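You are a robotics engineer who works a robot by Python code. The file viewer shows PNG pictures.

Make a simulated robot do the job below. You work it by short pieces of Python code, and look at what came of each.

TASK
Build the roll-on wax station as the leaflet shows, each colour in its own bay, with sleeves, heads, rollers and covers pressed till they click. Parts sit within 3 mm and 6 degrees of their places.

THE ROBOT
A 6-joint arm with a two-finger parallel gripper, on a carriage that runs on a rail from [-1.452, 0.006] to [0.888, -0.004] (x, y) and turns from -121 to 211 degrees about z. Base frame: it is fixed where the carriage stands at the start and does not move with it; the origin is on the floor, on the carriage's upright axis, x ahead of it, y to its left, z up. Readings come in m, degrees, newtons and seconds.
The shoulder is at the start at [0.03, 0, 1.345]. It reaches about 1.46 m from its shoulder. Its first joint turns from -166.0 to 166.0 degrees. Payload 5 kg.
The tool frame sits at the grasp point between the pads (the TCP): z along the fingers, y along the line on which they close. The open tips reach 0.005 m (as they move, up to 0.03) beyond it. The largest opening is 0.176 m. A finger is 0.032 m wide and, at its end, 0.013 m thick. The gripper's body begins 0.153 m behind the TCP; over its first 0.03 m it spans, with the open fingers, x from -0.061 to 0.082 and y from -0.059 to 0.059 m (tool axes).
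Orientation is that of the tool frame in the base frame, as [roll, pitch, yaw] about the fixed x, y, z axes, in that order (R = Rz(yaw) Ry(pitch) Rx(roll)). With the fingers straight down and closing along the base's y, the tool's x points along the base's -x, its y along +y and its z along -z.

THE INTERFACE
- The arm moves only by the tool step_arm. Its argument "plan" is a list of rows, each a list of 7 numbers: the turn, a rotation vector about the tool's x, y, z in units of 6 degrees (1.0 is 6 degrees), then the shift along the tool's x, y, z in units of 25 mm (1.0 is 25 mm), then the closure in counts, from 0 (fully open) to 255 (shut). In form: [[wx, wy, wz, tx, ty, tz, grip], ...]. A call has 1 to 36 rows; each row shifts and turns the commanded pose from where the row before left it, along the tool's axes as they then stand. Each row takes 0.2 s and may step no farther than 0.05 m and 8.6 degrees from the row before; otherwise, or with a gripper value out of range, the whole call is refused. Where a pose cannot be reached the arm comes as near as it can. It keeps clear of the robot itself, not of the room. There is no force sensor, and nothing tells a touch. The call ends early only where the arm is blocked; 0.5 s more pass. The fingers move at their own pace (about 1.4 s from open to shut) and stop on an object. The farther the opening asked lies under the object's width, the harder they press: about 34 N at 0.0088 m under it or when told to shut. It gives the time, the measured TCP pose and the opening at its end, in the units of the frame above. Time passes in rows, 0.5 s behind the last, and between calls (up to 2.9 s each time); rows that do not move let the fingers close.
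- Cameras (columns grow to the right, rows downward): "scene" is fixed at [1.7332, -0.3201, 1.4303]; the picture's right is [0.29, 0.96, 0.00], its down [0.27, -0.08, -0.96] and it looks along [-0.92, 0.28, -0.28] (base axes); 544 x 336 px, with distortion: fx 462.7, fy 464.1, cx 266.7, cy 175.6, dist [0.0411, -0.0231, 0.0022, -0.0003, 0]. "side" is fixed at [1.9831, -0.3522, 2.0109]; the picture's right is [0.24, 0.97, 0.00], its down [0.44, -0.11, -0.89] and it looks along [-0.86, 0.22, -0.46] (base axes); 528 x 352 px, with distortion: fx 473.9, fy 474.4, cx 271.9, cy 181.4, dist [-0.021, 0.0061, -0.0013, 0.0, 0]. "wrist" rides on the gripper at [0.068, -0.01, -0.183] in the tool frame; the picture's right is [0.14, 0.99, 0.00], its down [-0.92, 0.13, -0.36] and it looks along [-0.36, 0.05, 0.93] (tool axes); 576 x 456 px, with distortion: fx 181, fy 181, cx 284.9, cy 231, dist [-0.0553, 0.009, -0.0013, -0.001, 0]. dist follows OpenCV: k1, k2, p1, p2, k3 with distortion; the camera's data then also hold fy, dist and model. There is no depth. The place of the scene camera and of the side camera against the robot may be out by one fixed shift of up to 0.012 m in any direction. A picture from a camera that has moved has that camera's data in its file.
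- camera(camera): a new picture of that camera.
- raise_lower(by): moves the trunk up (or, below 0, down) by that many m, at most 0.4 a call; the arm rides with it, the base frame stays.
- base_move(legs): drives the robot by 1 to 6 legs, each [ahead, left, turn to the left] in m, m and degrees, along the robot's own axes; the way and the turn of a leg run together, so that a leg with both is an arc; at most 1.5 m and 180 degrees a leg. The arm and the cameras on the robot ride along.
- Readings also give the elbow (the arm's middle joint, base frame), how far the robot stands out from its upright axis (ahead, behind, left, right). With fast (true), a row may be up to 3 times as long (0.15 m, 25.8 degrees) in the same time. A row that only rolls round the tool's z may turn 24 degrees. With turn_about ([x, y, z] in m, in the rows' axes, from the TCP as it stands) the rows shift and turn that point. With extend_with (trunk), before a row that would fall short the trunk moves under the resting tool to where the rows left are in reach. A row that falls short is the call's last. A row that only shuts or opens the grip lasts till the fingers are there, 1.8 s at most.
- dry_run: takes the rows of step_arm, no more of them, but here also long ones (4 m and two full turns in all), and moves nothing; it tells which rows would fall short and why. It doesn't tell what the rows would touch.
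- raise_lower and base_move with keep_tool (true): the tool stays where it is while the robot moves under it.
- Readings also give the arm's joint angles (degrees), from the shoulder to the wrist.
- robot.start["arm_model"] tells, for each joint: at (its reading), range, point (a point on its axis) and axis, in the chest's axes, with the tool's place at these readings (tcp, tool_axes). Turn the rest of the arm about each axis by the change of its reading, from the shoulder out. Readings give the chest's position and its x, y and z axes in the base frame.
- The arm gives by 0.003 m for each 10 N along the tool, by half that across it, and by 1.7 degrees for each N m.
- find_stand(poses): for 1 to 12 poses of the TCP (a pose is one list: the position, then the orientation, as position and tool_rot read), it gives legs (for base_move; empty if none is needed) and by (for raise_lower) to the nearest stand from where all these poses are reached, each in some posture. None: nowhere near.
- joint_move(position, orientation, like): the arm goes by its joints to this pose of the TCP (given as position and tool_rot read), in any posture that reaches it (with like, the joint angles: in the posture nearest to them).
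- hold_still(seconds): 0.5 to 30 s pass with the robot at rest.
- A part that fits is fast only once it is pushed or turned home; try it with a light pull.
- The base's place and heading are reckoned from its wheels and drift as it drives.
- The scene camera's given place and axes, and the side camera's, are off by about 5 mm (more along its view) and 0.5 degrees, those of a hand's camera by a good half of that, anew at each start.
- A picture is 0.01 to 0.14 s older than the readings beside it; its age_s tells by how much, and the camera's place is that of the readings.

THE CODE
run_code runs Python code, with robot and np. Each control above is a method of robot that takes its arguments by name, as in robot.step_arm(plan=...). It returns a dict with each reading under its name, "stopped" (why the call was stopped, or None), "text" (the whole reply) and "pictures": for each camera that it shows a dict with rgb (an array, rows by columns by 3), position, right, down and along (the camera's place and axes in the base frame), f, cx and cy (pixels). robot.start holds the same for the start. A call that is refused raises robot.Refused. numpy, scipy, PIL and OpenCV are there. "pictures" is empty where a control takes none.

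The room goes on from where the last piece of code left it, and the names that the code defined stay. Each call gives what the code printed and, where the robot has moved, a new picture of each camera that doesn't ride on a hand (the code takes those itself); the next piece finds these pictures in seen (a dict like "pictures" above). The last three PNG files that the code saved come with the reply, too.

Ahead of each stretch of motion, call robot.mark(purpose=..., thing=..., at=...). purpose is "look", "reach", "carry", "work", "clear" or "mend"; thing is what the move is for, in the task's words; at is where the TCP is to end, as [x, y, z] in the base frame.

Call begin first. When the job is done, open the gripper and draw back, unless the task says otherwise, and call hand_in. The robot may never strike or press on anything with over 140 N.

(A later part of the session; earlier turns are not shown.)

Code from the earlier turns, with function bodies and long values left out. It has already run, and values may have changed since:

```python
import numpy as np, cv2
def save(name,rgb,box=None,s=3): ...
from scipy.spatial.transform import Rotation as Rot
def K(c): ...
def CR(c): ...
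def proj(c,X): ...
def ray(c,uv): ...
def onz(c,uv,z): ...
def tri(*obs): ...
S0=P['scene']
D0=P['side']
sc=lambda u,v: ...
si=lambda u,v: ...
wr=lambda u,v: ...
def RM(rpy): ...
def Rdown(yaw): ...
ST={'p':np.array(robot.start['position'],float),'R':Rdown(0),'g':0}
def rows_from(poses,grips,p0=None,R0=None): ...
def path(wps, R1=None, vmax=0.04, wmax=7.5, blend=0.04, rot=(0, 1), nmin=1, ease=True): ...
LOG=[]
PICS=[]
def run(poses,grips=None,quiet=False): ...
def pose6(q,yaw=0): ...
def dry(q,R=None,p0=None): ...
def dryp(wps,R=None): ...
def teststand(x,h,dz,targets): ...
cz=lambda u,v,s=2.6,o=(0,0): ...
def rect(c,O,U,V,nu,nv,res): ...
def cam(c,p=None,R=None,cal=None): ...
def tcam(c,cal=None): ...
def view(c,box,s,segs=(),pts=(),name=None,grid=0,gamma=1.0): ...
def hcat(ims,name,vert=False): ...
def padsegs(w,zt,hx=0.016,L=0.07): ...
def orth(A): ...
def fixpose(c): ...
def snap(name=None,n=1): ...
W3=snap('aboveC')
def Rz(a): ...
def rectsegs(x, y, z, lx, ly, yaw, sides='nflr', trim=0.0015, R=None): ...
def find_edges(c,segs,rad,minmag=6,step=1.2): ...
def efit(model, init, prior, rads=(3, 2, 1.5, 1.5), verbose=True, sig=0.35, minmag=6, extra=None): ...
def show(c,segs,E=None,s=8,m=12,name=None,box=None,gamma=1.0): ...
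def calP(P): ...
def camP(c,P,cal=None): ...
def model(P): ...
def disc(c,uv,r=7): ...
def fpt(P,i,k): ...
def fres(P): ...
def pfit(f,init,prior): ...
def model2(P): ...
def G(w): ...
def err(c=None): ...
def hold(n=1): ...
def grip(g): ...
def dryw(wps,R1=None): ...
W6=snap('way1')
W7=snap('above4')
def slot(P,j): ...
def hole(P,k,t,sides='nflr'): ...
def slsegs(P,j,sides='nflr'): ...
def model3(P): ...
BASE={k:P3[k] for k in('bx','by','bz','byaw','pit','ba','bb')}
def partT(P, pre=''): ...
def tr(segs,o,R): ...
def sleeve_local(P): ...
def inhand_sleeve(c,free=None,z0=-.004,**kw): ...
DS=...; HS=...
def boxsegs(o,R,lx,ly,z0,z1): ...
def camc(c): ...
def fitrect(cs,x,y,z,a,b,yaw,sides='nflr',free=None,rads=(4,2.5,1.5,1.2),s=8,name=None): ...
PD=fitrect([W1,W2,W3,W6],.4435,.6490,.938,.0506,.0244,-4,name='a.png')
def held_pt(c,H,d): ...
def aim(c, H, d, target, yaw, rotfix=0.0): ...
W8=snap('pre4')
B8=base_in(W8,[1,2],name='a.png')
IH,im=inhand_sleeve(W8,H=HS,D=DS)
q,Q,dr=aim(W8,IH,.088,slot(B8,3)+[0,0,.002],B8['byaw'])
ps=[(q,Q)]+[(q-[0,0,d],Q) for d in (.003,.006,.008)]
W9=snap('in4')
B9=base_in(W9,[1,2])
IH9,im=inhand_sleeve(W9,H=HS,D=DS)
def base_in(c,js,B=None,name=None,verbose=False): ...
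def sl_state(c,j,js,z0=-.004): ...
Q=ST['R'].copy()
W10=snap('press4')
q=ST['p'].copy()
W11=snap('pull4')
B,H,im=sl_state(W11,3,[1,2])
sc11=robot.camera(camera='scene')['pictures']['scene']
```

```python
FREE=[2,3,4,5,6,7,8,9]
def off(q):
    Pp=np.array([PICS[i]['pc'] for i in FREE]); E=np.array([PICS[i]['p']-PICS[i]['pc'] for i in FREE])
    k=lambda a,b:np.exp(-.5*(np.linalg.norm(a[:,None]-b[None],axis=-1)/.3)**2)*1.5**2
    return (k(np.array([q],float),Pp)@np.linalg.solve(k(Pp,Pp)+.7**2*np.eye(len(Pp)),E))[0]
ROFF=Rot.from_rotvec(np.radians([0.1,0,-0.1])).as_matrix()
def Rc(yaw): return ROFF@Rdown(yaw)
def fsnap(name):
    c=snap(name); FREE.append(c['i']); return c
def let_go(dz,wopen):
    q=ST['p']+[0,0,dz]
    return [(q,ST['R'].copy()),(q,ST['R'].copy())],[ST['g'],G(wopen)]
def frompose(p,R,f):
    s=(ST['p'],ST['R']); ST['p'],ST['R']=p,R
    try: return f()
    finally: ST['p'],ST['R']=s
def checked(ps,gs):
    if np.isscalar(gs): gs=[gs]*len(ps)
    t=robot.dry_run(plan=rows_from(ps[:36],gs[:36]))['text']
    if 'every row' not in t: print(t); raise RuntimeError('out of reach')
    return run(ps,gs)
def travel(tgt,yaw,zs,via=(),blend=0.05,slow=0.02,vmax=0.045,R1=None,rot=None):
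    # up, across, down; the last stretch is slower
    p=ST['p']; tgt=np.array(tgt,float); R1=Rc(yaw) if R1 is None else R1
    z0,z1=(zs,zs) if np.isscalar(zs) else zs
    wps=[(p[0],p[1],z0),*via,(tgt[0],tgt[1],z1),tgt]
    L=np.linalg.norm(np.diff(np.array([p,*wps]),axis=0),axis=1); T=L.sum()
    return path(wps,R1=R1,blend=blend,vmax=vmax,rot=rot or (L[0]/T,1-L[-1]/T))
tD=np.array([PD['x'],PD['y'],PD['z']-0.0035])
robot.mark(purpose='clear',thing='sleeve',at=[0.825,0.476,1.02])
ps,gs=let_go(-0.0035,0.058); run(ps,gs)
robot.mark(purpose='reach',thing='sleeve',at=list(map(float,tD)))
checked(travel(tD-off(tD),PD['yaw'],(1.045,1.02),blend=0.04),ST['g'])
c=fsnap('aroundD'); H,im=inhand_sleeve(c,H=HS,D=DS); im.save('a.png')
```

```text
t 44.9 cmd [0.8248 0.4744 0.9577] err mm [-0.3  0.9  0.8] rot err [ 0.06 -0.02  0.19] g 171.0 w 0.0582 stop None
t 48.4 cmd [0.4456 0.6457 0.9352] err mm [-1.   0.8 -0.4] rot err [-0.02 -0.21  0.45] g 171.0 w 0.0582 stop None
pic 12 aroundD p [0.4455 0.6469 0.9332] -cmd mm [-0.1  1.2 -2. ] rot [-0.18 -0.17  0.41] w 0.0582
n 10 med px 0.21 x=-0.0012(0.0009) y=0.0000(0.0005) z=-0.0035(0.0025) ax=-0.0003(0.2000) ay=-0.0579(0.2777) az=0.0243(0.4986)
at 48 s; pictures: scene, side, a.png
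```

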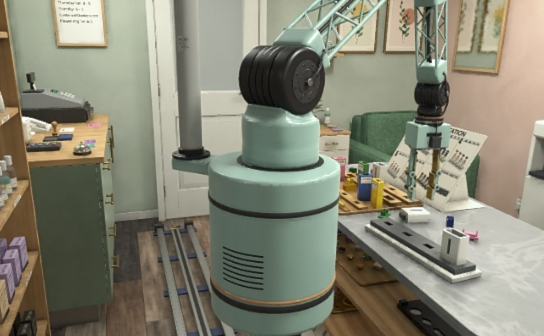

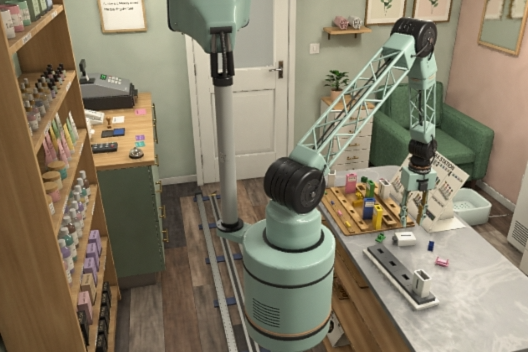

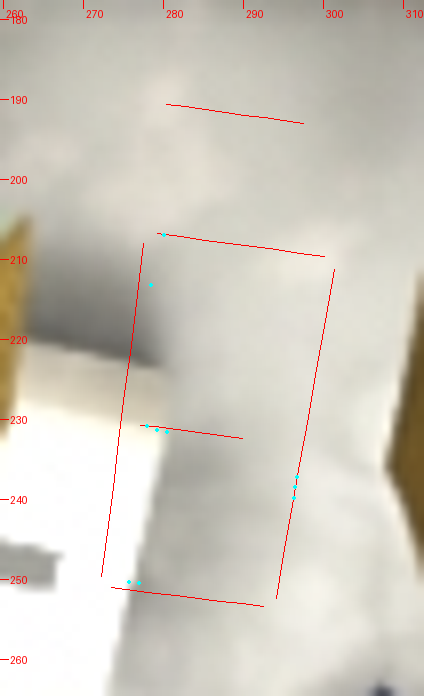

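```python
W12=c; save('a.png',c['rgb'],(0,0,576,370),2.6)
hcat([view(seen['scene'],(370,160,490,270),7,grid=10),view(seen['side'],(360,190,470,300),7,grid=10)],'b.png')
ps=frompose(LOG[-2][0],LOG[-2][1],lambda:travel(tD-off(tD),PD['yaw'],(1.045,1.02),blend=0.04))
print(np.array([p for p,_ in ps]))
```

```text
[[0.8248 0.4744 0.9744]
 [0.8247 0.4744 1.0077]
 [0.8059 0.4828 1.0406]
 [0.7682 0.4998 1.0413]
 [0.7303 0.5169 1.0388]
 [0.6923 0.5339 1.0363]
 [0.6544 0.5509 1.0338]
 [0.6165 0.568  1.0313]
 [0.5785 0.585  1.0288]
 [0.5406 0.6021 1.0263]
 [0.5027 0.6191 1.0238]
 [0.4652 0.636  1.0186]
 [0.4453 0.6449 0.9859]
 [0.4451 0.645  0.9525]
 [0.4451 0.645  0.9359]]
at 48 s; pictures: a.png, b.png
```

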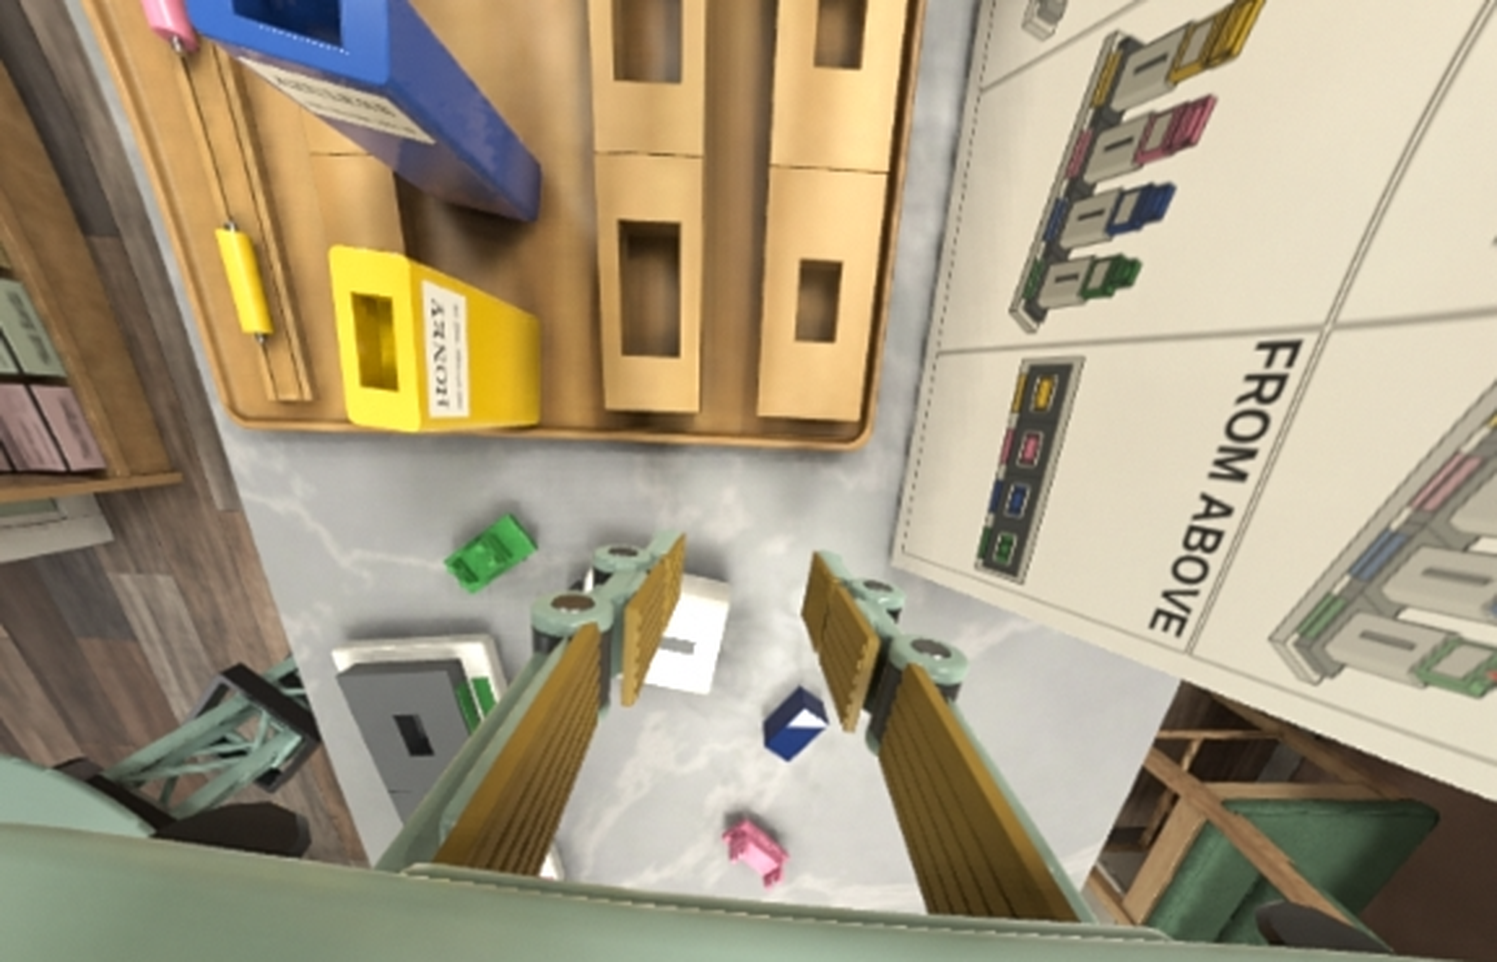

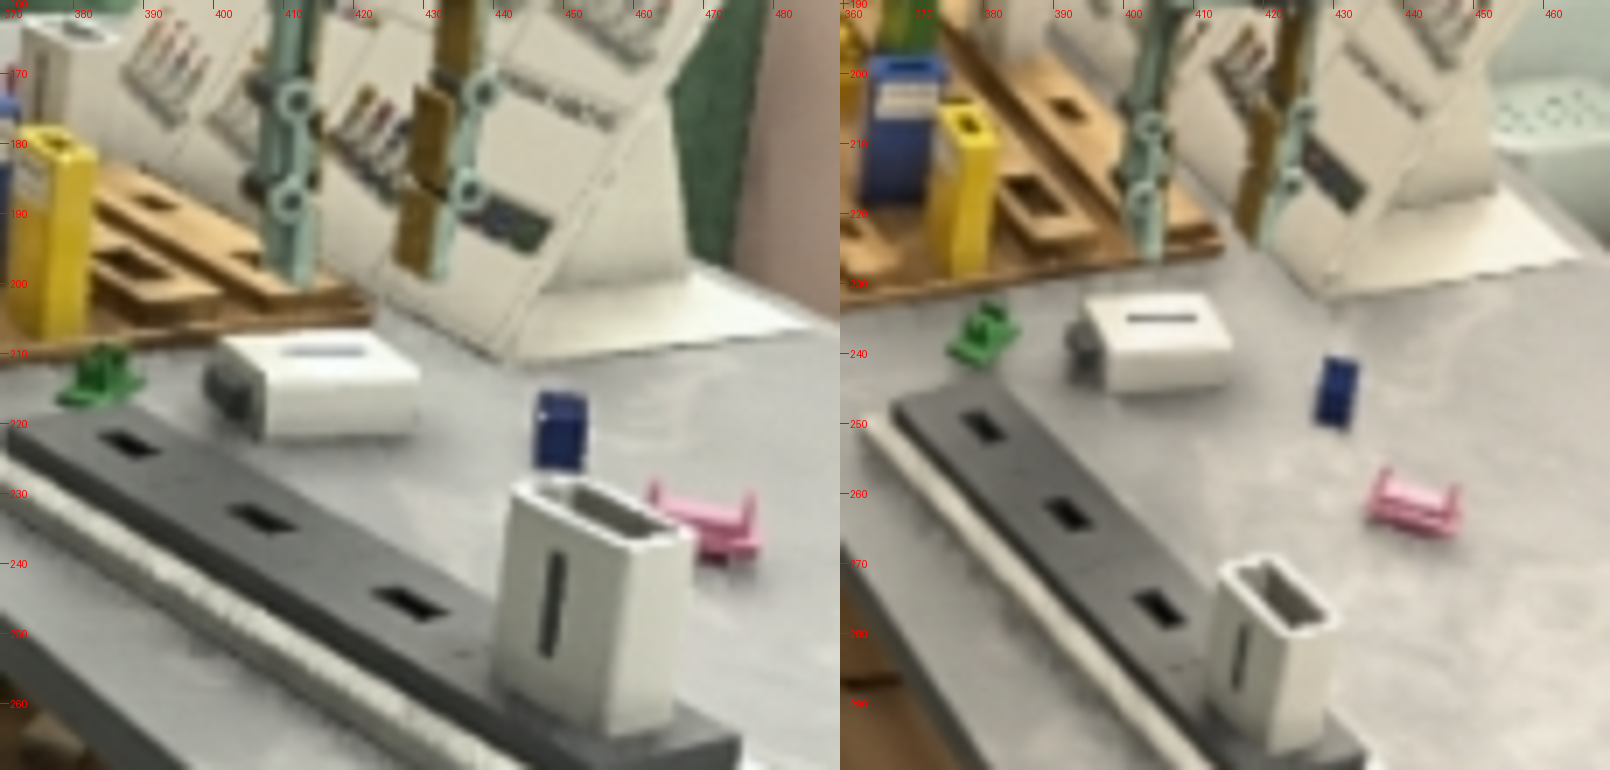

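```python
c12=camc(W12)
print('lying top face',onz(c12,[cz(728,604),cz(711,693),cz(693,648),cz(680,596),cz(650,686)],.886))
for nm,ob in [('leafBR',[(c12,cz(891,563)),(camc(W6),cz(1032,343)),(camc(W3),cz(773,776))]),('panel TR',[(c12,cz(1192,652)),(camc(W6),cz(1271,327))]),('panelBR',[(c12,cz(905,553)),(camc(W6),cz(1042,327))])]: print(nm,*tri(*ob))
def Rtilt(yaw,tilt,camlow):
    # fingers close along u(yaw); hand leans to +v by tilt
    u=Rz(yaw)@[1,0,0]; v=Rz(yaw)@[0,1,0]; t=np.radians(tilt)
    z=-v*np.sin(t)-np.array([0,0,1.])*np.cos(t); x=(v*np.cos(t)-np.array([0,0,1.])*np.sin(t))*(1 if camlow else -1)
    return np.c_[x,np.cross(z,x),z]
def Rfam(yaw,tilt,roll): return Rtilt(yaw,tilt,True)@Rot.from_euler('z',roll,degrees=True).as_matrix()
print(Rfam(-5.75,0,270)-Rdown(-5.75))
hov=np.array([0.478,0.615,0.98]); gr=np.array([0.478,0.615,0.888])
seq=[(ST['p']+[0,0,.07],Rfam(-5.75,0,270)),(hov,Rfam(-5.75,10,180)),(hov,Rfam(-5.75,20,90)),(hov,Rfam(-5.75,30,0)),(gr,Rfam(-5.75,30,0)),(hov+[0,0,.03],Rfam(-5.75,30,0)),
 (np.array([.56,.55,1.03]),Rfam(0,45,90)),(np.array([.65,.47,1.0]),Rfam(6,60,180)),(np.array([.65,.47,.935]),Rfam(6,60,180)),(np.array([.645,.53,.97]),Rfam(6,60,180))]
print(robot.dry_run(plan=rows_from(seq,[130]*len(seq)))['text'])
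print(ST['r']['text'])
```

```text
lying top face [[0.4682 0.6391 0.886 ]
 [0.5232 0.6311 0.886 ]
 [0.4949 0.6208 0.886 ]
 [0.4648 0.6139 0.886 ]
 [0.5202 0.5964 0.886 ]]
leafBR [0.4502 0.7336 0.8534] [array([ 0.8, -0.9]), array([-0.3,  0.4]), array([-0.4,  0.3])]
panel TR [0.4416 0.7983 0.9795] [array([-0.8, -0.2]), array([ 0.5, -0. ])]
panelBR [0.441  0.7328 0.8664] [array([-1.4, -0.6]), array([1. , 0.5])]
[[ 0. -0.  0.]
 [-0.  0.  0.]
 [ 0.  0.  0.]]
every row is in reach
time: 48.4
position: [0.4446, 0.6465, 0.9348]
tool_rot: [179.9, 0.2, 174.6]
grip_width: 0.0582
joint angles: [17.2, 52.0, 0.0, 112.6, -1.0, 15.4, 124.1]
elbow: [0.5197, 0.4968, 1.7061]
joints allow a turn about the tool's z of: [50.0, -290.0]
trunk travel left (down, up): [-0.312, 0.038]
robot x, y, heading: [0.795, -0.0011, 135.1]
stands out: [1.847, 0.325, 1.844, 0.324]
chest position: [0.7934, -0.0036, 1.3445]
chest axes: [[-0.705, 0.7092, 0.0001], [-0.7092, -0.705, 0.0], [0.0, -0.0001, 1.0]]
at 48 s; pictures: scene, side
```

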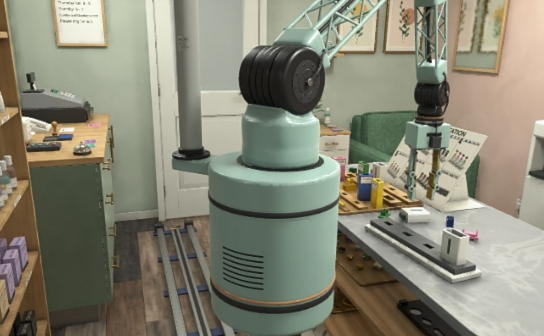

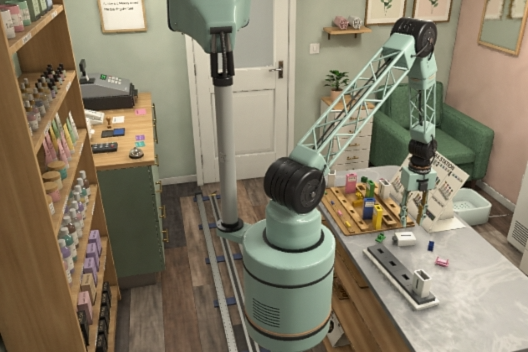

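```python
def run(poses,grips=None,quiet=False,fast=False):
    if grips is None: grips=ST['g']
    if np.isscalar(grips): grips=[grips]*len(poses)
    while len(poses):
        ps,gs=poses[:36],grips[:36]; poses,grips=poses[36:],grips[36:]
        r=robot.step_arm(plan=rows_from(ps,gs),**({'fast':True} if fast else {}))
        ST['p'],ST['R'],ST['g']=ps[-1][0].copy(),ps[-1][1].copy(),gs[-1]; ST['r']=r
        e=np.array(r['position'])-ST['p']; er=np.degrees(Rot.from_matrix(RM(r['tool_rot'])@ST['R'].T).as_rotvec())
        LOG.append((ST['p'].copy(),ST['R'].copy(),ST['g'],{k:v for k,v in r.items() if k!='pictures'}))
        if not quiet: print('t',r['time'],'cmd',ST['p'],'err mm',np.round(e*1e3,1),'rot err',np.round(er,2),'g',ST['g'],'w',r['grip_width'],'stop',r['stopped'])
        if r['stopped']: print(r['text']); raise RuntimeError('stopped')
    return r
def checked(ps,gs=None,fast=False):
    if gs is None: gs=ST['g']
    if np.isscalar(gs): gs=[gs]*len(ps)
    t=robot.dry_run(plan=rows_from(ps[:36],gs[:36]))['text']
    if 'every row' not in t: print(t); raise RuntimeError('out of reach')
    return run(ps,gs,fast=fast)
def ss(t): t=np.clip(t,0,1); return t*t*(3-2*t)
def trap(t,a=.2):
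    t=np.clip(t,0,1); return np.where(t<a,t*t/(2*a),np.where(t>1-a,1-a-(1-t)**2/(2*a),t-a/2))/(1-a)
p0=ST['p'].copy(); hov=np.array([0.492,0.612,0.965]); N=22; ps=[]
for i in range(1,N+1):
    t=i/N; p=p0+(hov-p0)*ss((t-.1)/.9); p[2]=p0[2]+0.06*ss(t/.2)+(hov[2]-p0[2]-0.06)*ss((t-.65)/.35)
    ps.append((p,ROFF@Rfam(-5.75-3.25*t,33*ss((t-.3)/.7),270*(1-trap((t-.04)/.96)))))
print(np.round(np.abs(np.array(rows_from(ps,[0]*N))).max(0),2))
robot.mark(purpose='mend',thing='sleeve that tipped over',at=[0.492,0.612,0.888])
r=checked(ps,[ST['g']]*4+[G(.088)]*(N-4),fast=True); print(r['joint angles'])
W13=snap('hoverlying'); save('a.png',W13['rgb'],(0,0,576,370),2.6)
```

```text
[0.53 0.36 2.64 0.17 0.14 0.79 0.  ]
t 53.2 cmd [0.492 0.612 0.965] err mm [ 0.   0.7 -0.1] rot err [-0.17 -0.41  0.37] g 128.0 w 0.088 stop None
[26.6, 58.0, 0.0, 97.0, 17.1, 56.4, -166.4]
pic 13 hoverlying p [0.4914 0.6134 0.9631] -cmd mm [-0.6  1.4 -1.9] rot [ 0.04 -0.13  0.1 ] w 0.088
at 53 s; pictures: scene, side, a.png
```

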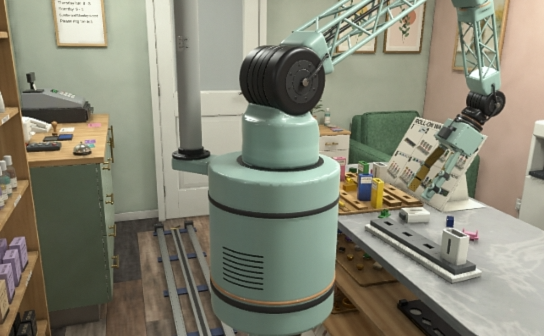

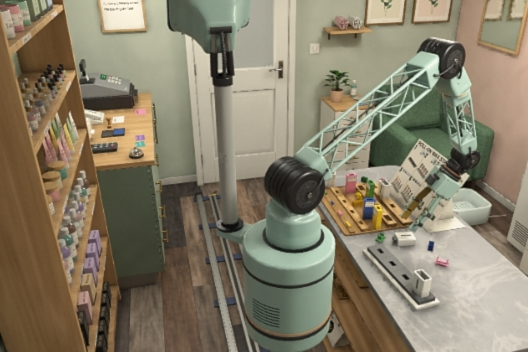

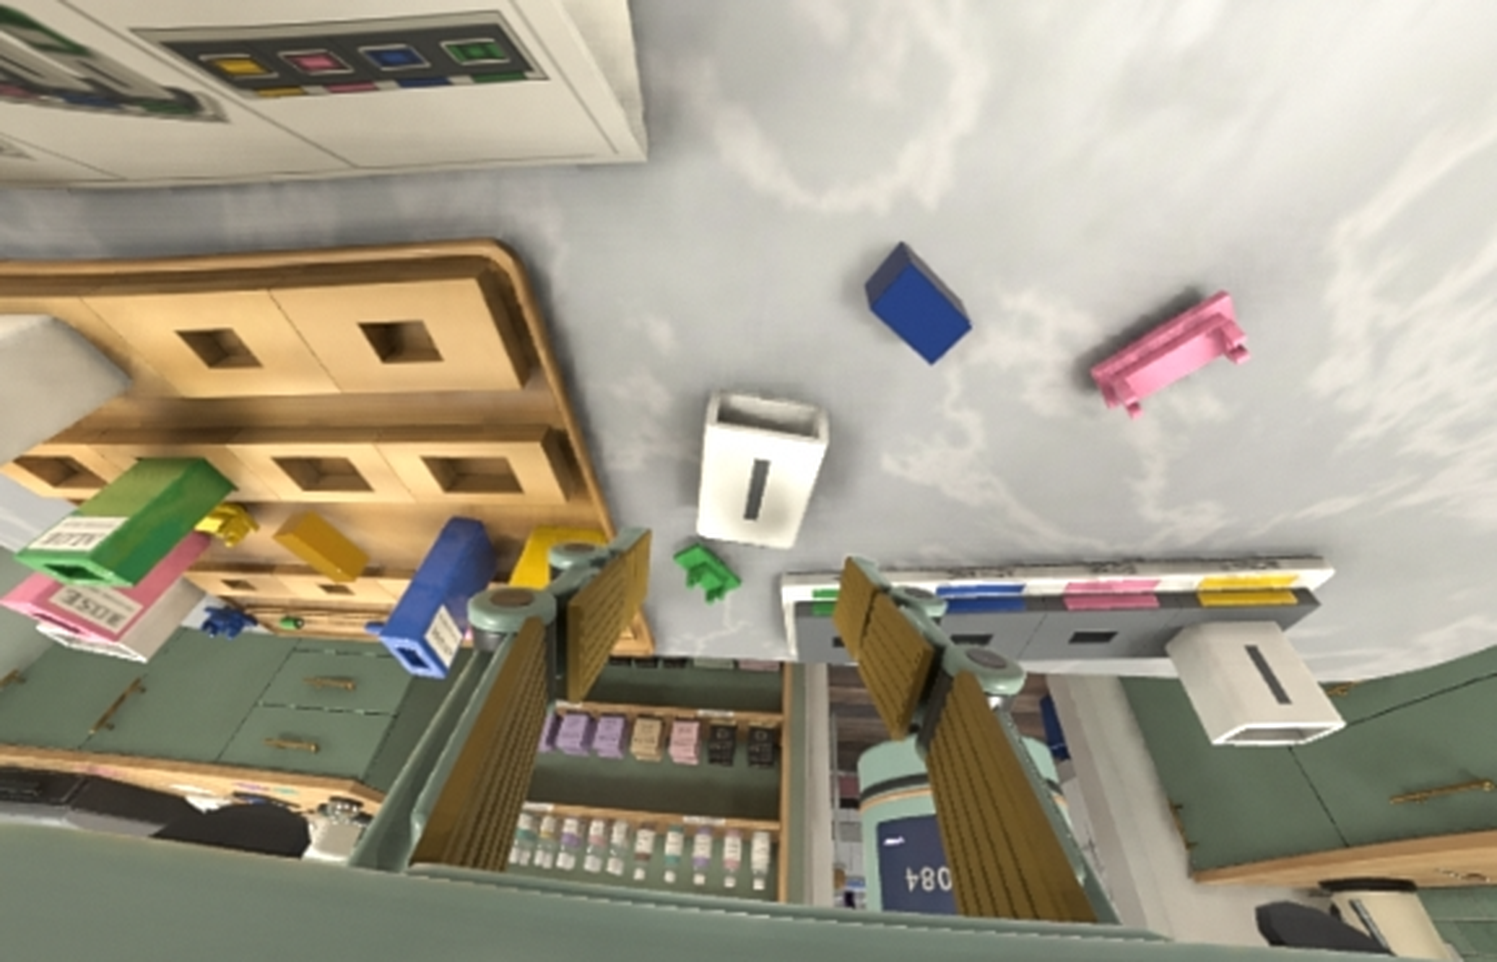

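```python
c13=camc(W13)
print(onz(c13,[cz(754,458),cz(771,460),cz(757,520),cz(743,518),cz(700,537),cz(792,548),cz(712,428),cz(822,441)],.886))
def Rlie(yaw): return Rz(yaw)@np.array([[1,0,0],[0,0,1],[0,-1,0.]])
def win(P,sy): 
    y=sy*.018; a=P['wa']/2; z0,z1=-P['w0'],-P['w1']
    return [((-a,y,z0-.002),(-a,y,z1+.002)),((a,y,z0-.002),(a,y,z1+.002)),((-a+.001,y,z0),(a-.001,y,z0)),((-a+.001,y,z1),(a-.001,y,z1))]
def mlie(P):
    o=np.array([P['x'],P['y'],P['z']]); R=Rlie(P['yaw'])
    s=win(P,-1)+rectsegs(0,0,0,.0506,.0244,0,'nfl',trim=.003)+[((-.024,-.018,-P['H']),(.024,-.018,-P['H']))]+[((-.024,.018,0),(.024,.018,0))]
    s+=[((sx*.030,-.0135,-.006),(sx*.030,-.0135,-.07)) for sx in(-1,1)]
    s2=[((-.024,-.018,0),(.024,-.018,0)),((.0285,-.0165,-.003),(.0285,-.0165,-.028))]+[win(P,-1)[2]]
    return [(c13,tr(s,o,R)),(c12,tr(s2,o,R))]
PL=efit(mlie,dict(x=.495,y=.635,z=.868,yaw=-9,H=.076,wa=.008,w0=.016,w1=.058),dict(x=.004,y=.004,z=.003,yaw=3,H=.003,wa=.002,w0=.005,w1=.005),rads=(4,2.5,1.5,1.2))
hcat([show(c,s,e,s=9) for (c,s),e in zip(mlie(PL),PL['_E'])],'a.png')
view(W13,(410,100,495,170),12,name='b.png',grid=10)
```

```text
[[0.4909 0.6244 0.886 ]
 [0.4993 0.6233 0.886 ]
 [0.4917 0.5823 0.886 ]
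 [0.4838 0.5836 0.886 ]
 [0.4575 0.5674 0.886 ]
 [0.5123 0.5599 0.886 ]
 [0.4715 0.6411 0.886 ]
 [0.5233 0.6346 0.886 ]]
n 219 med px 0.12 x=0.4973(0.0002) y=0.6347(0.0002) z=0.8657(0.0003) yaw=-10.3518(0.2502) H=0.0747(0.0004) wa=0.0078(0.0003) w0=0.0135(0.0005) w1=0.0552(0.0007)
at 53 s; pictures: a.png, b.png
```

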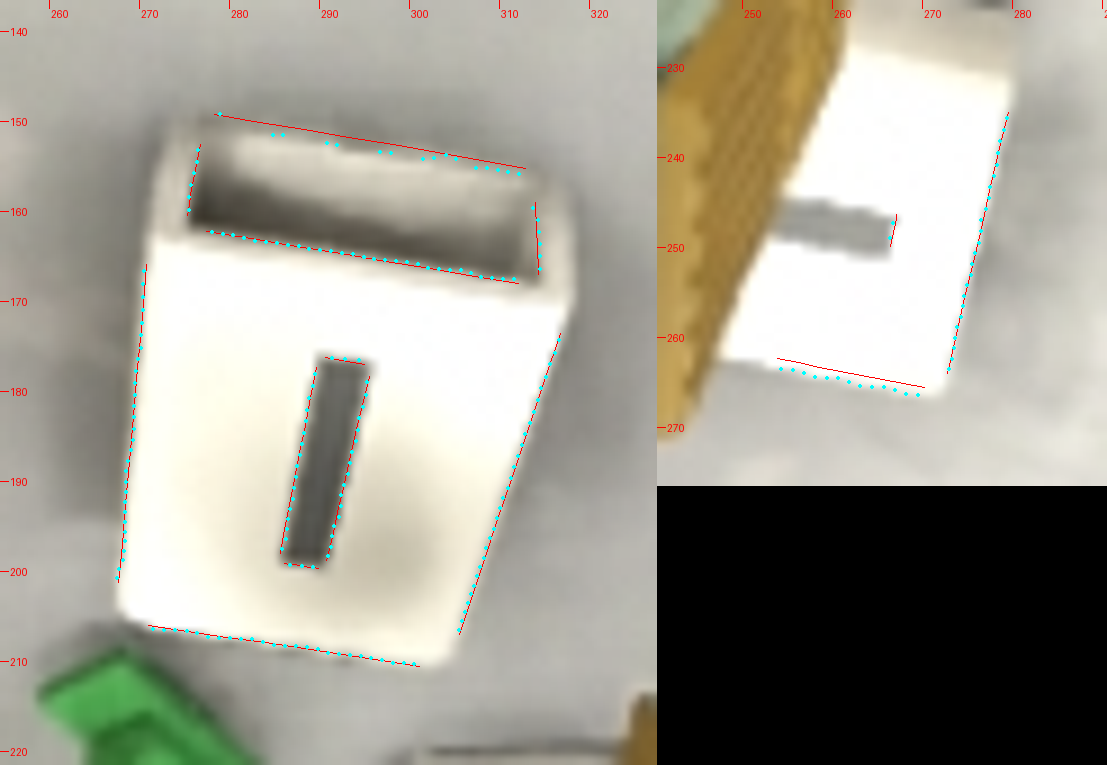

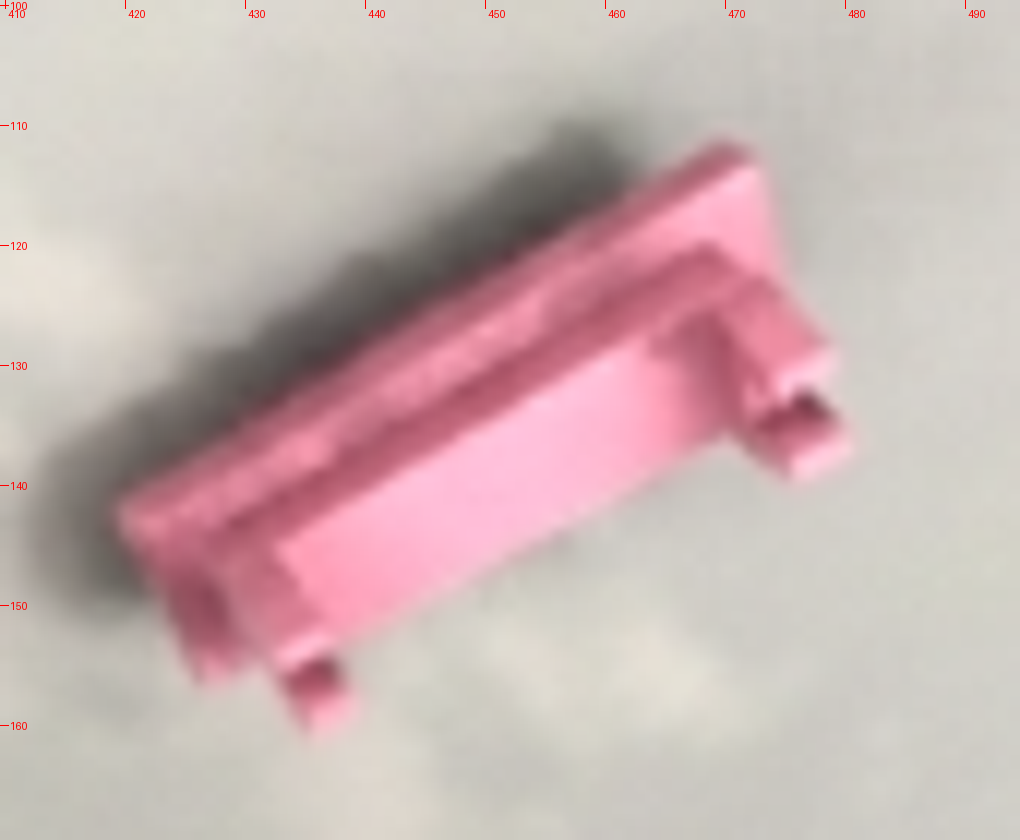

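```python
WIN={k:PL[k] for k in('wa','w0','w1')}
o=np.array([PL['x'],PL['y'],PL['z']]); Rl=Rlie(PL['yaw']); Rg=Rfam(PL['yaw'],33,0)
tip=o+Rl@[0,0,-.033]; tip[2]=0.8625; gr=tip-Rg[:,2]*.030; print(gr)
e13=0.5*(err(W13)+off(gr)); print(e13)
checked(path([gr-e13+[0,0,.04],gr-e13],R1=ROFF@Rg,vmax=0.02,rot=(0,.5)))
W14=snap('aroundlying'); save('a.png',W14['rgb'],(0,0,576,370),2.6)
c13=camc(W13); s4=slot(BASE,3)
view(c13,(400,205,530,300),10,boxsegs(s4,Rz(BASE['byaw']),.06,.036,0,.0775)+slsegs(BASE,2)+slsegs(BASE,1),name='b.png',grid=10)
```

```text
[0.4943 0.6183 0.8877]
[-0.0004  0.0012 -0.0017]
t 54.8 cmd [0.4947 0.6171 0.8893] err mm [-2.4 -0.2  1.3] rot err [0.01 0.06 0.4 ] g 128.0 w 0.088 stop None
pic 14 aroundlying p [0.4934 0.6186 0.8909] -cmd mm [-1.4  1.5  1.6] rot [-0.06  0.2   0.11] w 0.088
at 55 s; pictures: scene, side, a.png, b.png
```

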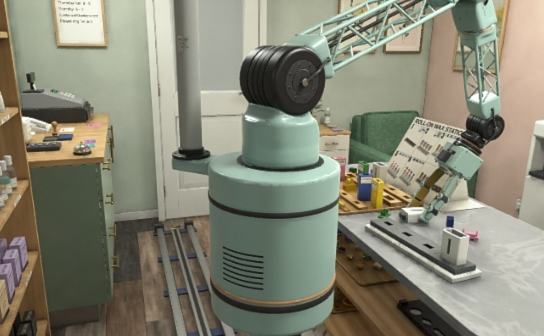

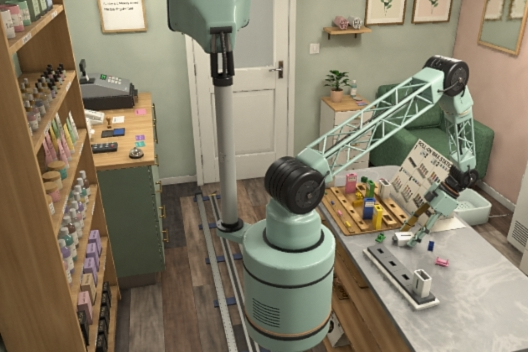

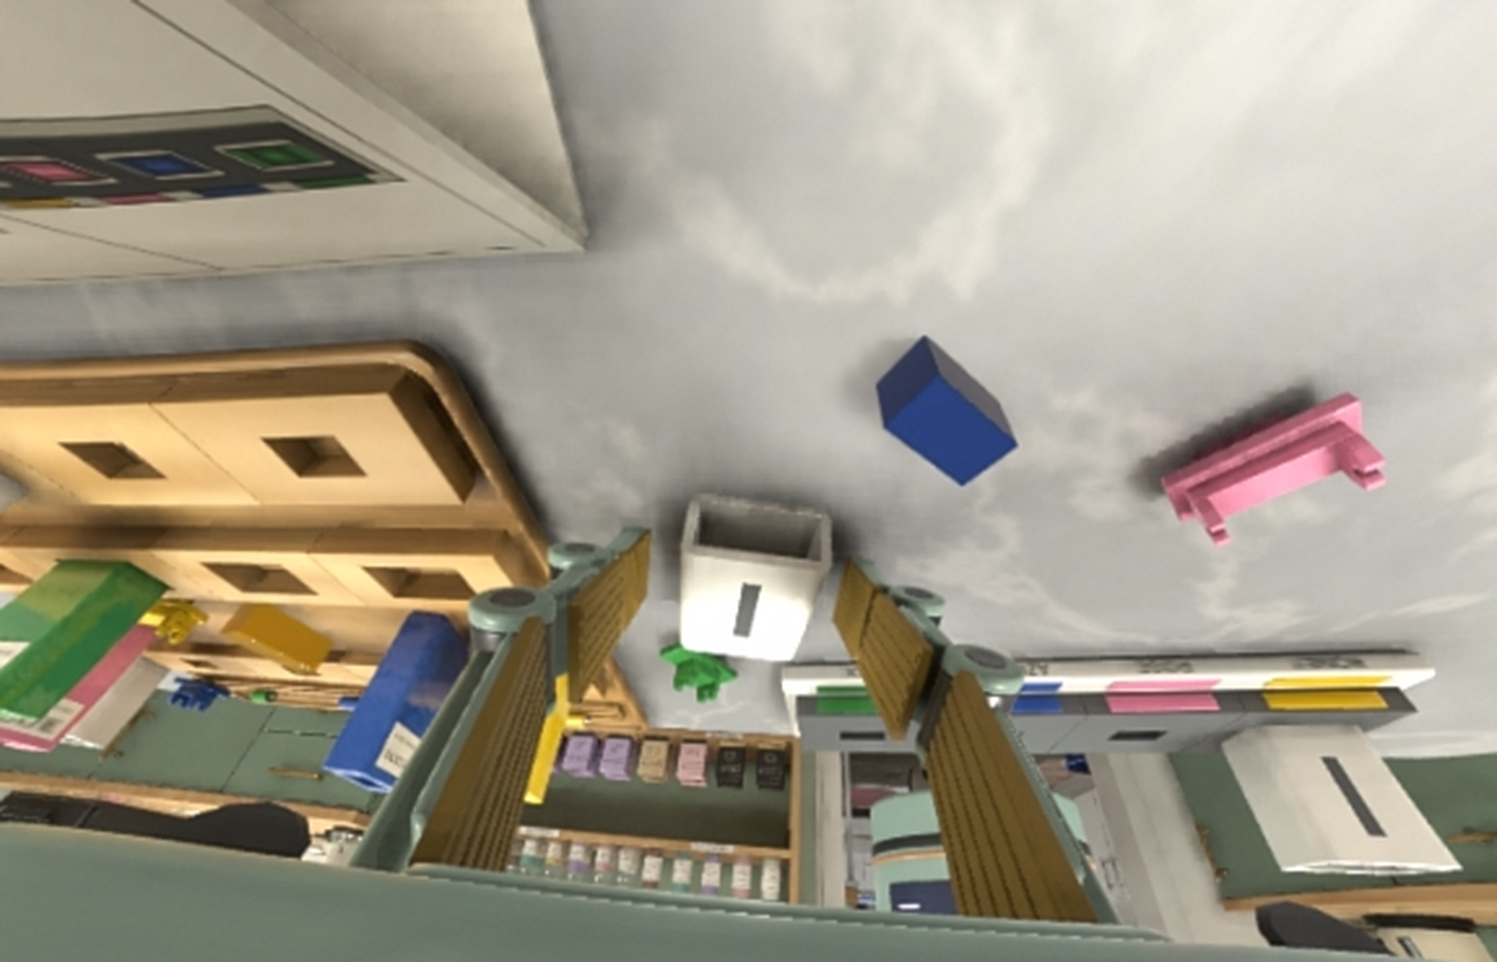

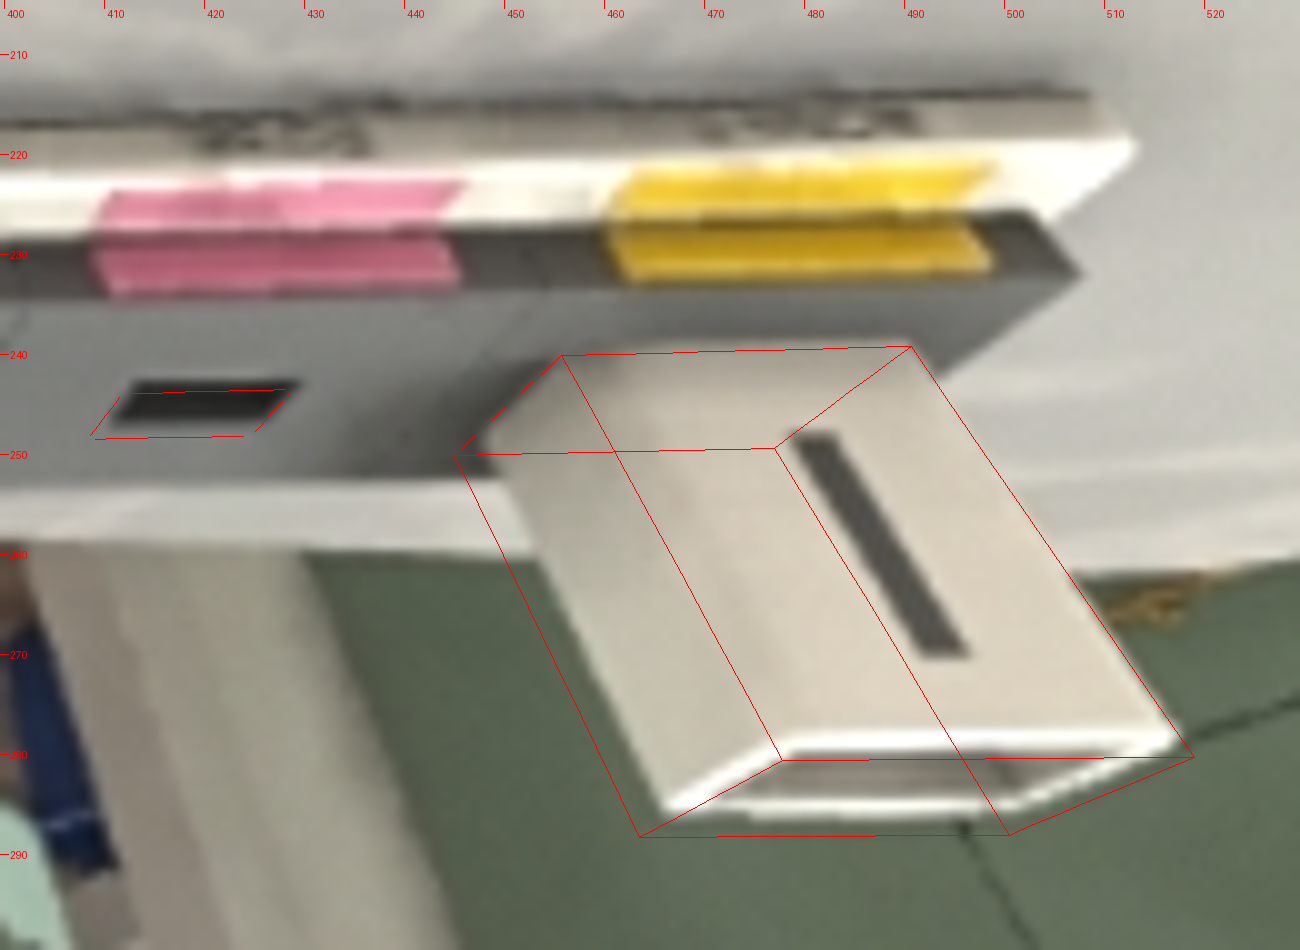

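```python
def sleeve_side(sy,P=None):
    s=win(WIN,sy)+rectsegs(0,0,0,.0506,.0244,0,'nfl' if sy<0 else 'nfr',trim=.003)+[((-.024,sy*.018,-.0747),(.024,sy*.018,-.0747))]
    s+=[((sx*.030,sy*.0135,-.006),(sx*.030,sy*.0135,-.07)) for sx in(-1,1)]
    return s
c14=camc(W14)
m=lambda P:[(c14,tr(sleeve_side(-1),np.array([P['x'],P['y'],P['z']]),Rlie(P['yaw'])))]
PL2=efit(m,{k:PL[k] for k in('x','y','z','yaw')},dict(x=.003,y=.003,z=.003,yaw=1)); show(*m(PL2)[0],PL2['_E'][0],name='a.png')
print('lowest tip corner above table',(W14['p']+W14['R']@[.016,0,.030])[2]-(PL2['z']-.018))
sc=robot.camera(camera='scene')['pictures']['scene']; sd=robot.camera(camera='side')['pictures']['side']
hcat([view(S0,(380,100,520,230),5),view(sc,(380,100,520,230),5)],'b.png')
hcat([view(D0,(380,120,500,260),5),view(sd,(380,120,500,260),5)],'c.png')
```

```text
n 164 med px 0.1 x=0.4985(0.0002) y=0.6353(0.0004) z=0.8692(0.0003) yaw=-10.2338(0.2373)
lowest tip corner above table 0.005846217543216792
at 55 s; pictures: a.png, b.png, c.png
```

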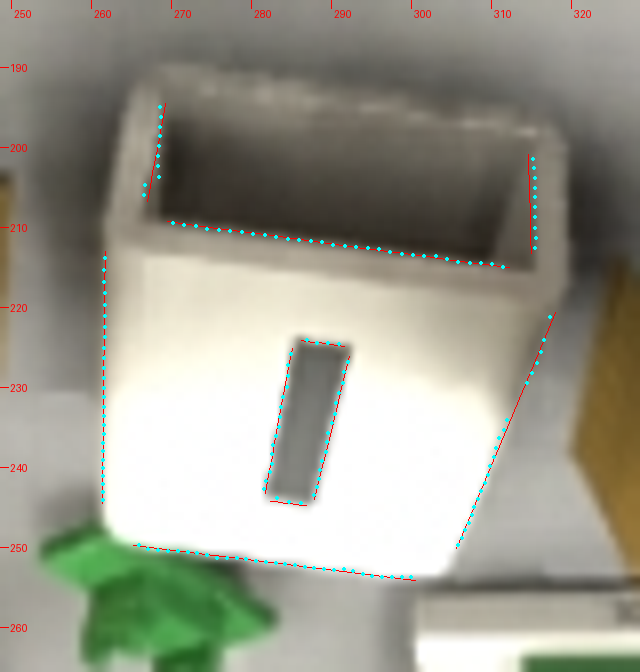

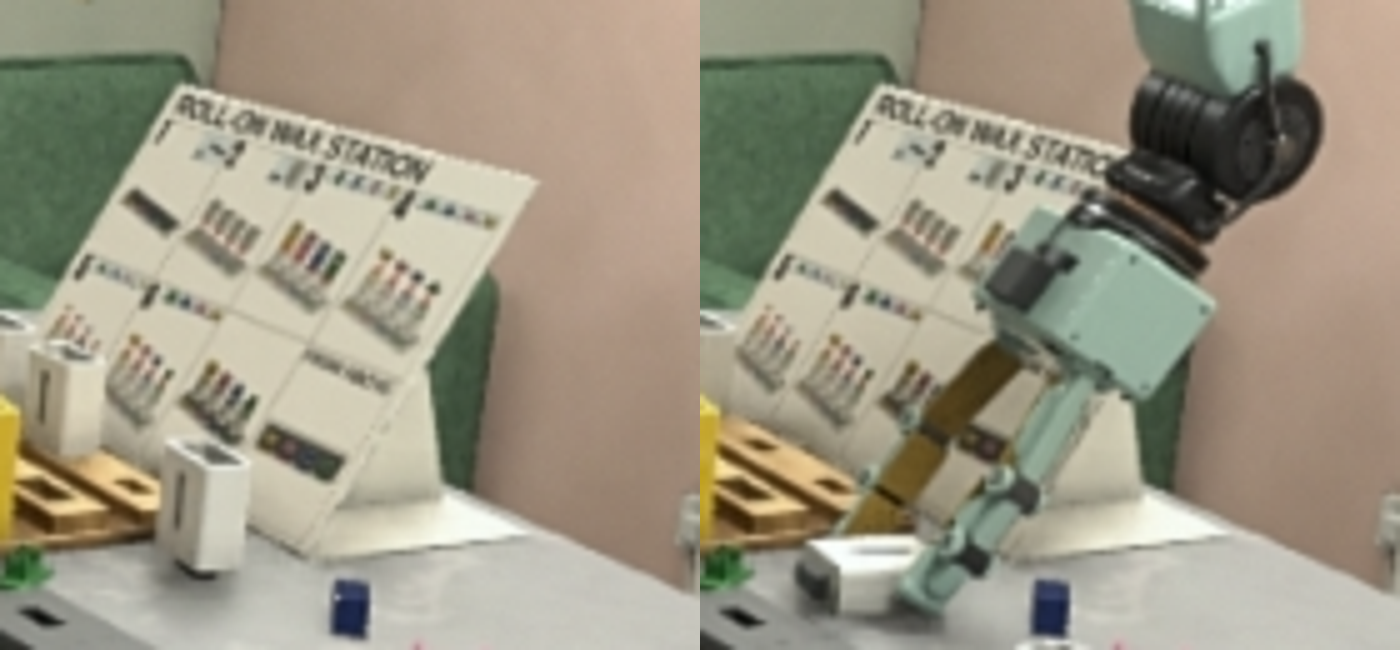

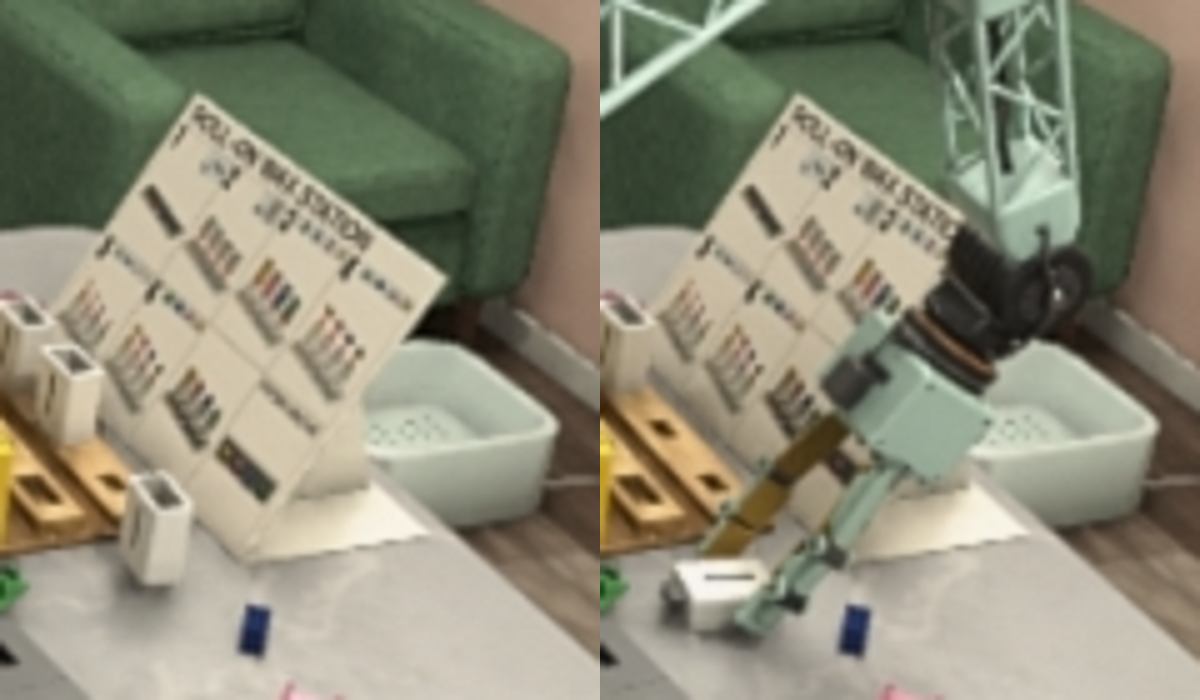

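```python
grip(255)
W15=snap('heldlying')
Rih0=Rfam(0,33,0).T@Rlie(0)
def partT2(P): return np.array([P['x'],P['y'],P['z']]),Rot.from_rotvec(np.radians([P['ax'],P['ay'],P['az']])).as_matrix()@Rih0
def inhand_tilt(c,H0):
    c.setdefault('_f',np.asarray(c['rgb']).astype(np.float32))
    sg=win(WIN,-1)+rectsegs(0,0,0,.0506,.0244,0,'l',trim=.003)+[((-.024,-.018,-.0747),(.024,-.018,-.0747)),((-.024,.018,0),(.024,.018,0)),((-.024,-.018,0),(.024,-.018,0))]+[((sx*.030,-.0135,-.003),(sx*.030,-.0135,-.012)) for sx in(-1,1)]
    m=lambda P:[(tcam(c),tr(sg,*partT2(P)))]
    P=efit(m,{k:H0[k] for k in('x','y','z','ax','ay','az')},dict(x=.001,y=.002,z=.001,ax=.3,ay=.3,az=.3)); return P,show(*m(P)[0],P['_E'][0],s=9)
o=W14['R'].T@(np.array([PL2['x'],PL2['y'],PL2['z']])-W14['p']); rr=np.degrees(Rot.from_matrix(W14['R'].T@Rlie(PL2['yaw'])@Rih0.T).as_rotvec()); print(o,rr)
HT0=dict(x=o[0],y=0,z=o[2],ax=0,ay=0,az=0)
HT,im=inhand_tilt(W15,HT0); im.save('a.png')
```

```text
t 55.9 cmd [0.4947 0.6171 0.8893] err mm [-2.9 -0.   1.1] rot err [-0.1  -0.    0.25] g 255 w 0.0599 stop None
pic 15 heldlying p [0.4918 0.6181 0.8893] -cmd mm [-2.9  1.  -0.1] rot [-0.01 -0.01  0.22] w 0.0599
[0.0263 0.0021 0.0088] [-0.2324 -0.0029  0.0246]
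n 141 med px 0.12 x=0.0263(0.0002) y=-0.0002(0.0002) z=0.0096(0.0007) ax=-0.0544(0.2816) ay=-0.2490(0.1734) az=-0.1079(0.2165)
at 56 s; pictures: scene, side, a.png
```

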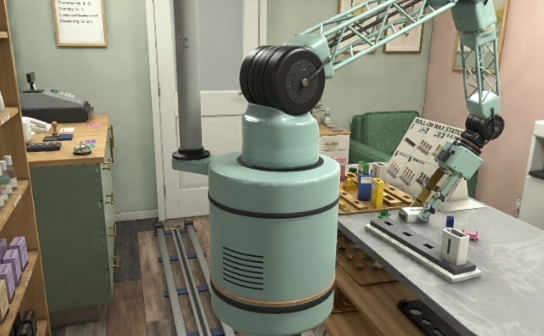

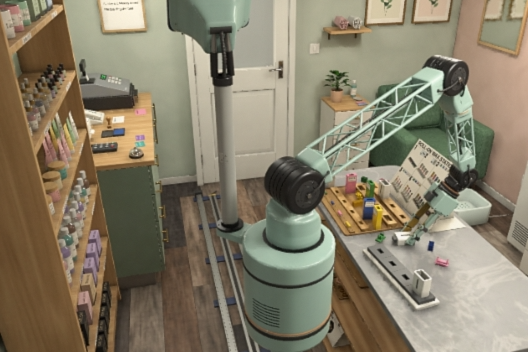

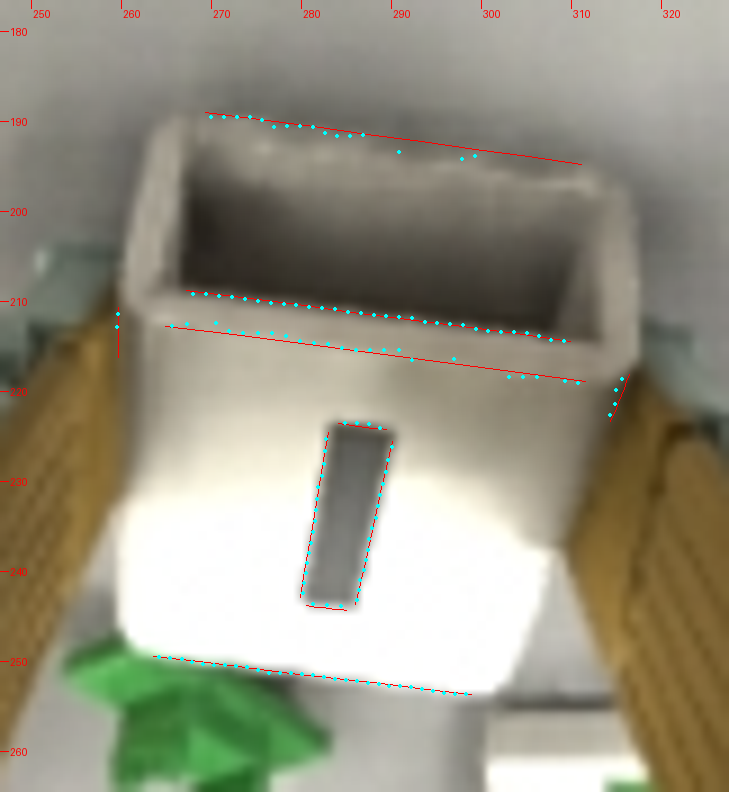

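```python
oh,Rh=partT2(HT); Rp=Rfam(BASE['byaw'],57,180); print(Rp@Rh)
hov=slot(BASE,1)+[0,0,.04]-Rp@(oh+Rh@[0,0,-.089]); print(hov); hov=hov-off(hov)
p0=ST['p'].copy(); y0=PL['yaw']; N=20; ps=[]
for i in range(1,N+1):
    t=i/N; p=p0+(hov-p0)*ss((t-.15)/.85); p[2]=p0[2]+0.125*ss(t/.35)+(hov[2]-p0[2]-0.125)*ss((t-.7)/.3)
    f=trap((t-.17)/.83)
    ps.append((p,ROFF@Rfam(y0+(BASE['byaw']-y0)*f,33+24*ss((t-.35)/.65),180*f)))
# clearance of sleeve and of the hand's body
for p,R in ps[::2]:
    crn=np.array([p+R@(oh+Rh@[a,b,c_]) for a in(-.03,.03) for b in(-.018,.018) for c_ in(0,-.089)]); bd=np.array([p+R@[a,b,c_] for a in(-.061,.085) for b in(-.065,.065) for c_ in(-.153,-.33)])
    print(np.round(p,3),round(crn[:,2].min(),3),'body xmin',round(bd[:,0].min(),3),'ymax',round(bd[:,1].max(),3),'zmin',round(bd[:,2].min(),3))
robot.mark(purpose='carry',thing='sleeve',at=list(map(float,hov-[0,0,.054])))
r=checked(ps,255,fast=True); print(r['joint angles'])
W16=snap('tilthover'); save('a.png',W16['rgb'],(0,0,576,370),2.6)
```

```text
[[-0.9943  0.1065  0.0025]
 [-0.1065 -0.9943 -0.0041]
 [ 0.0021 -0.0043  1.    ]]
[0.6477 0.4795 0.9969]
[0.495 0.617 0.896] 0.856 body xmin 0.437 ymax 0.875 zmin 0.979
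[0.495 0.617 0.939] 0.898 body xmin 0.437 ymax 0.875 zmin 1.021
[0.501 0.612 0.99 ] 0.948 body xmin 0.438 ymax 0.873 zmin 1.069
[0.516 0.598 1.014] 0.965 body xmin 0.44 ymax 0.865 zmin 1.086
[0.539 0.577 1.014] 0.954 body xmin 0.461 ymax 0.845 zmin 1.082
[0.565 0.554 1.014] 0.943 body xmin 0.501 ymax 0.815 zmin 1.086
[0.591 0.53  1.014] 0.934 body xmin 0.514 ymax 0.815 zmin 1.07
[0.616 0.507 1.013] 0.928 body xmin 0.519 ymax 0.815 zmin 1.046
[0.635 0.49  1.006] 0.925 body xmin 0.533 ymax 0.804 zmin 1.033
[0.646 0.48  0.998] 0.925 body xmin 0.548 ymax 0.795 zmin 1.03
t 60.3 cmd [0.648  0.4783 0.997 ] err mm [0.1 0.6 0.2] rot err [-0.1  0.   0. ] g 255 w 0.0599 stop None
[33.0, 60.9, 0.0, 104.2, 5.1, 71.7, 1.6]
pic 16 tilthover p [0.6475 0.4788 0.9974] -cmd mm [-0.5  0.6  0.4] rot [-0.05 -0.05  0.13] w 0.0599
at 60 s; pictures: scene, side, a.png
```

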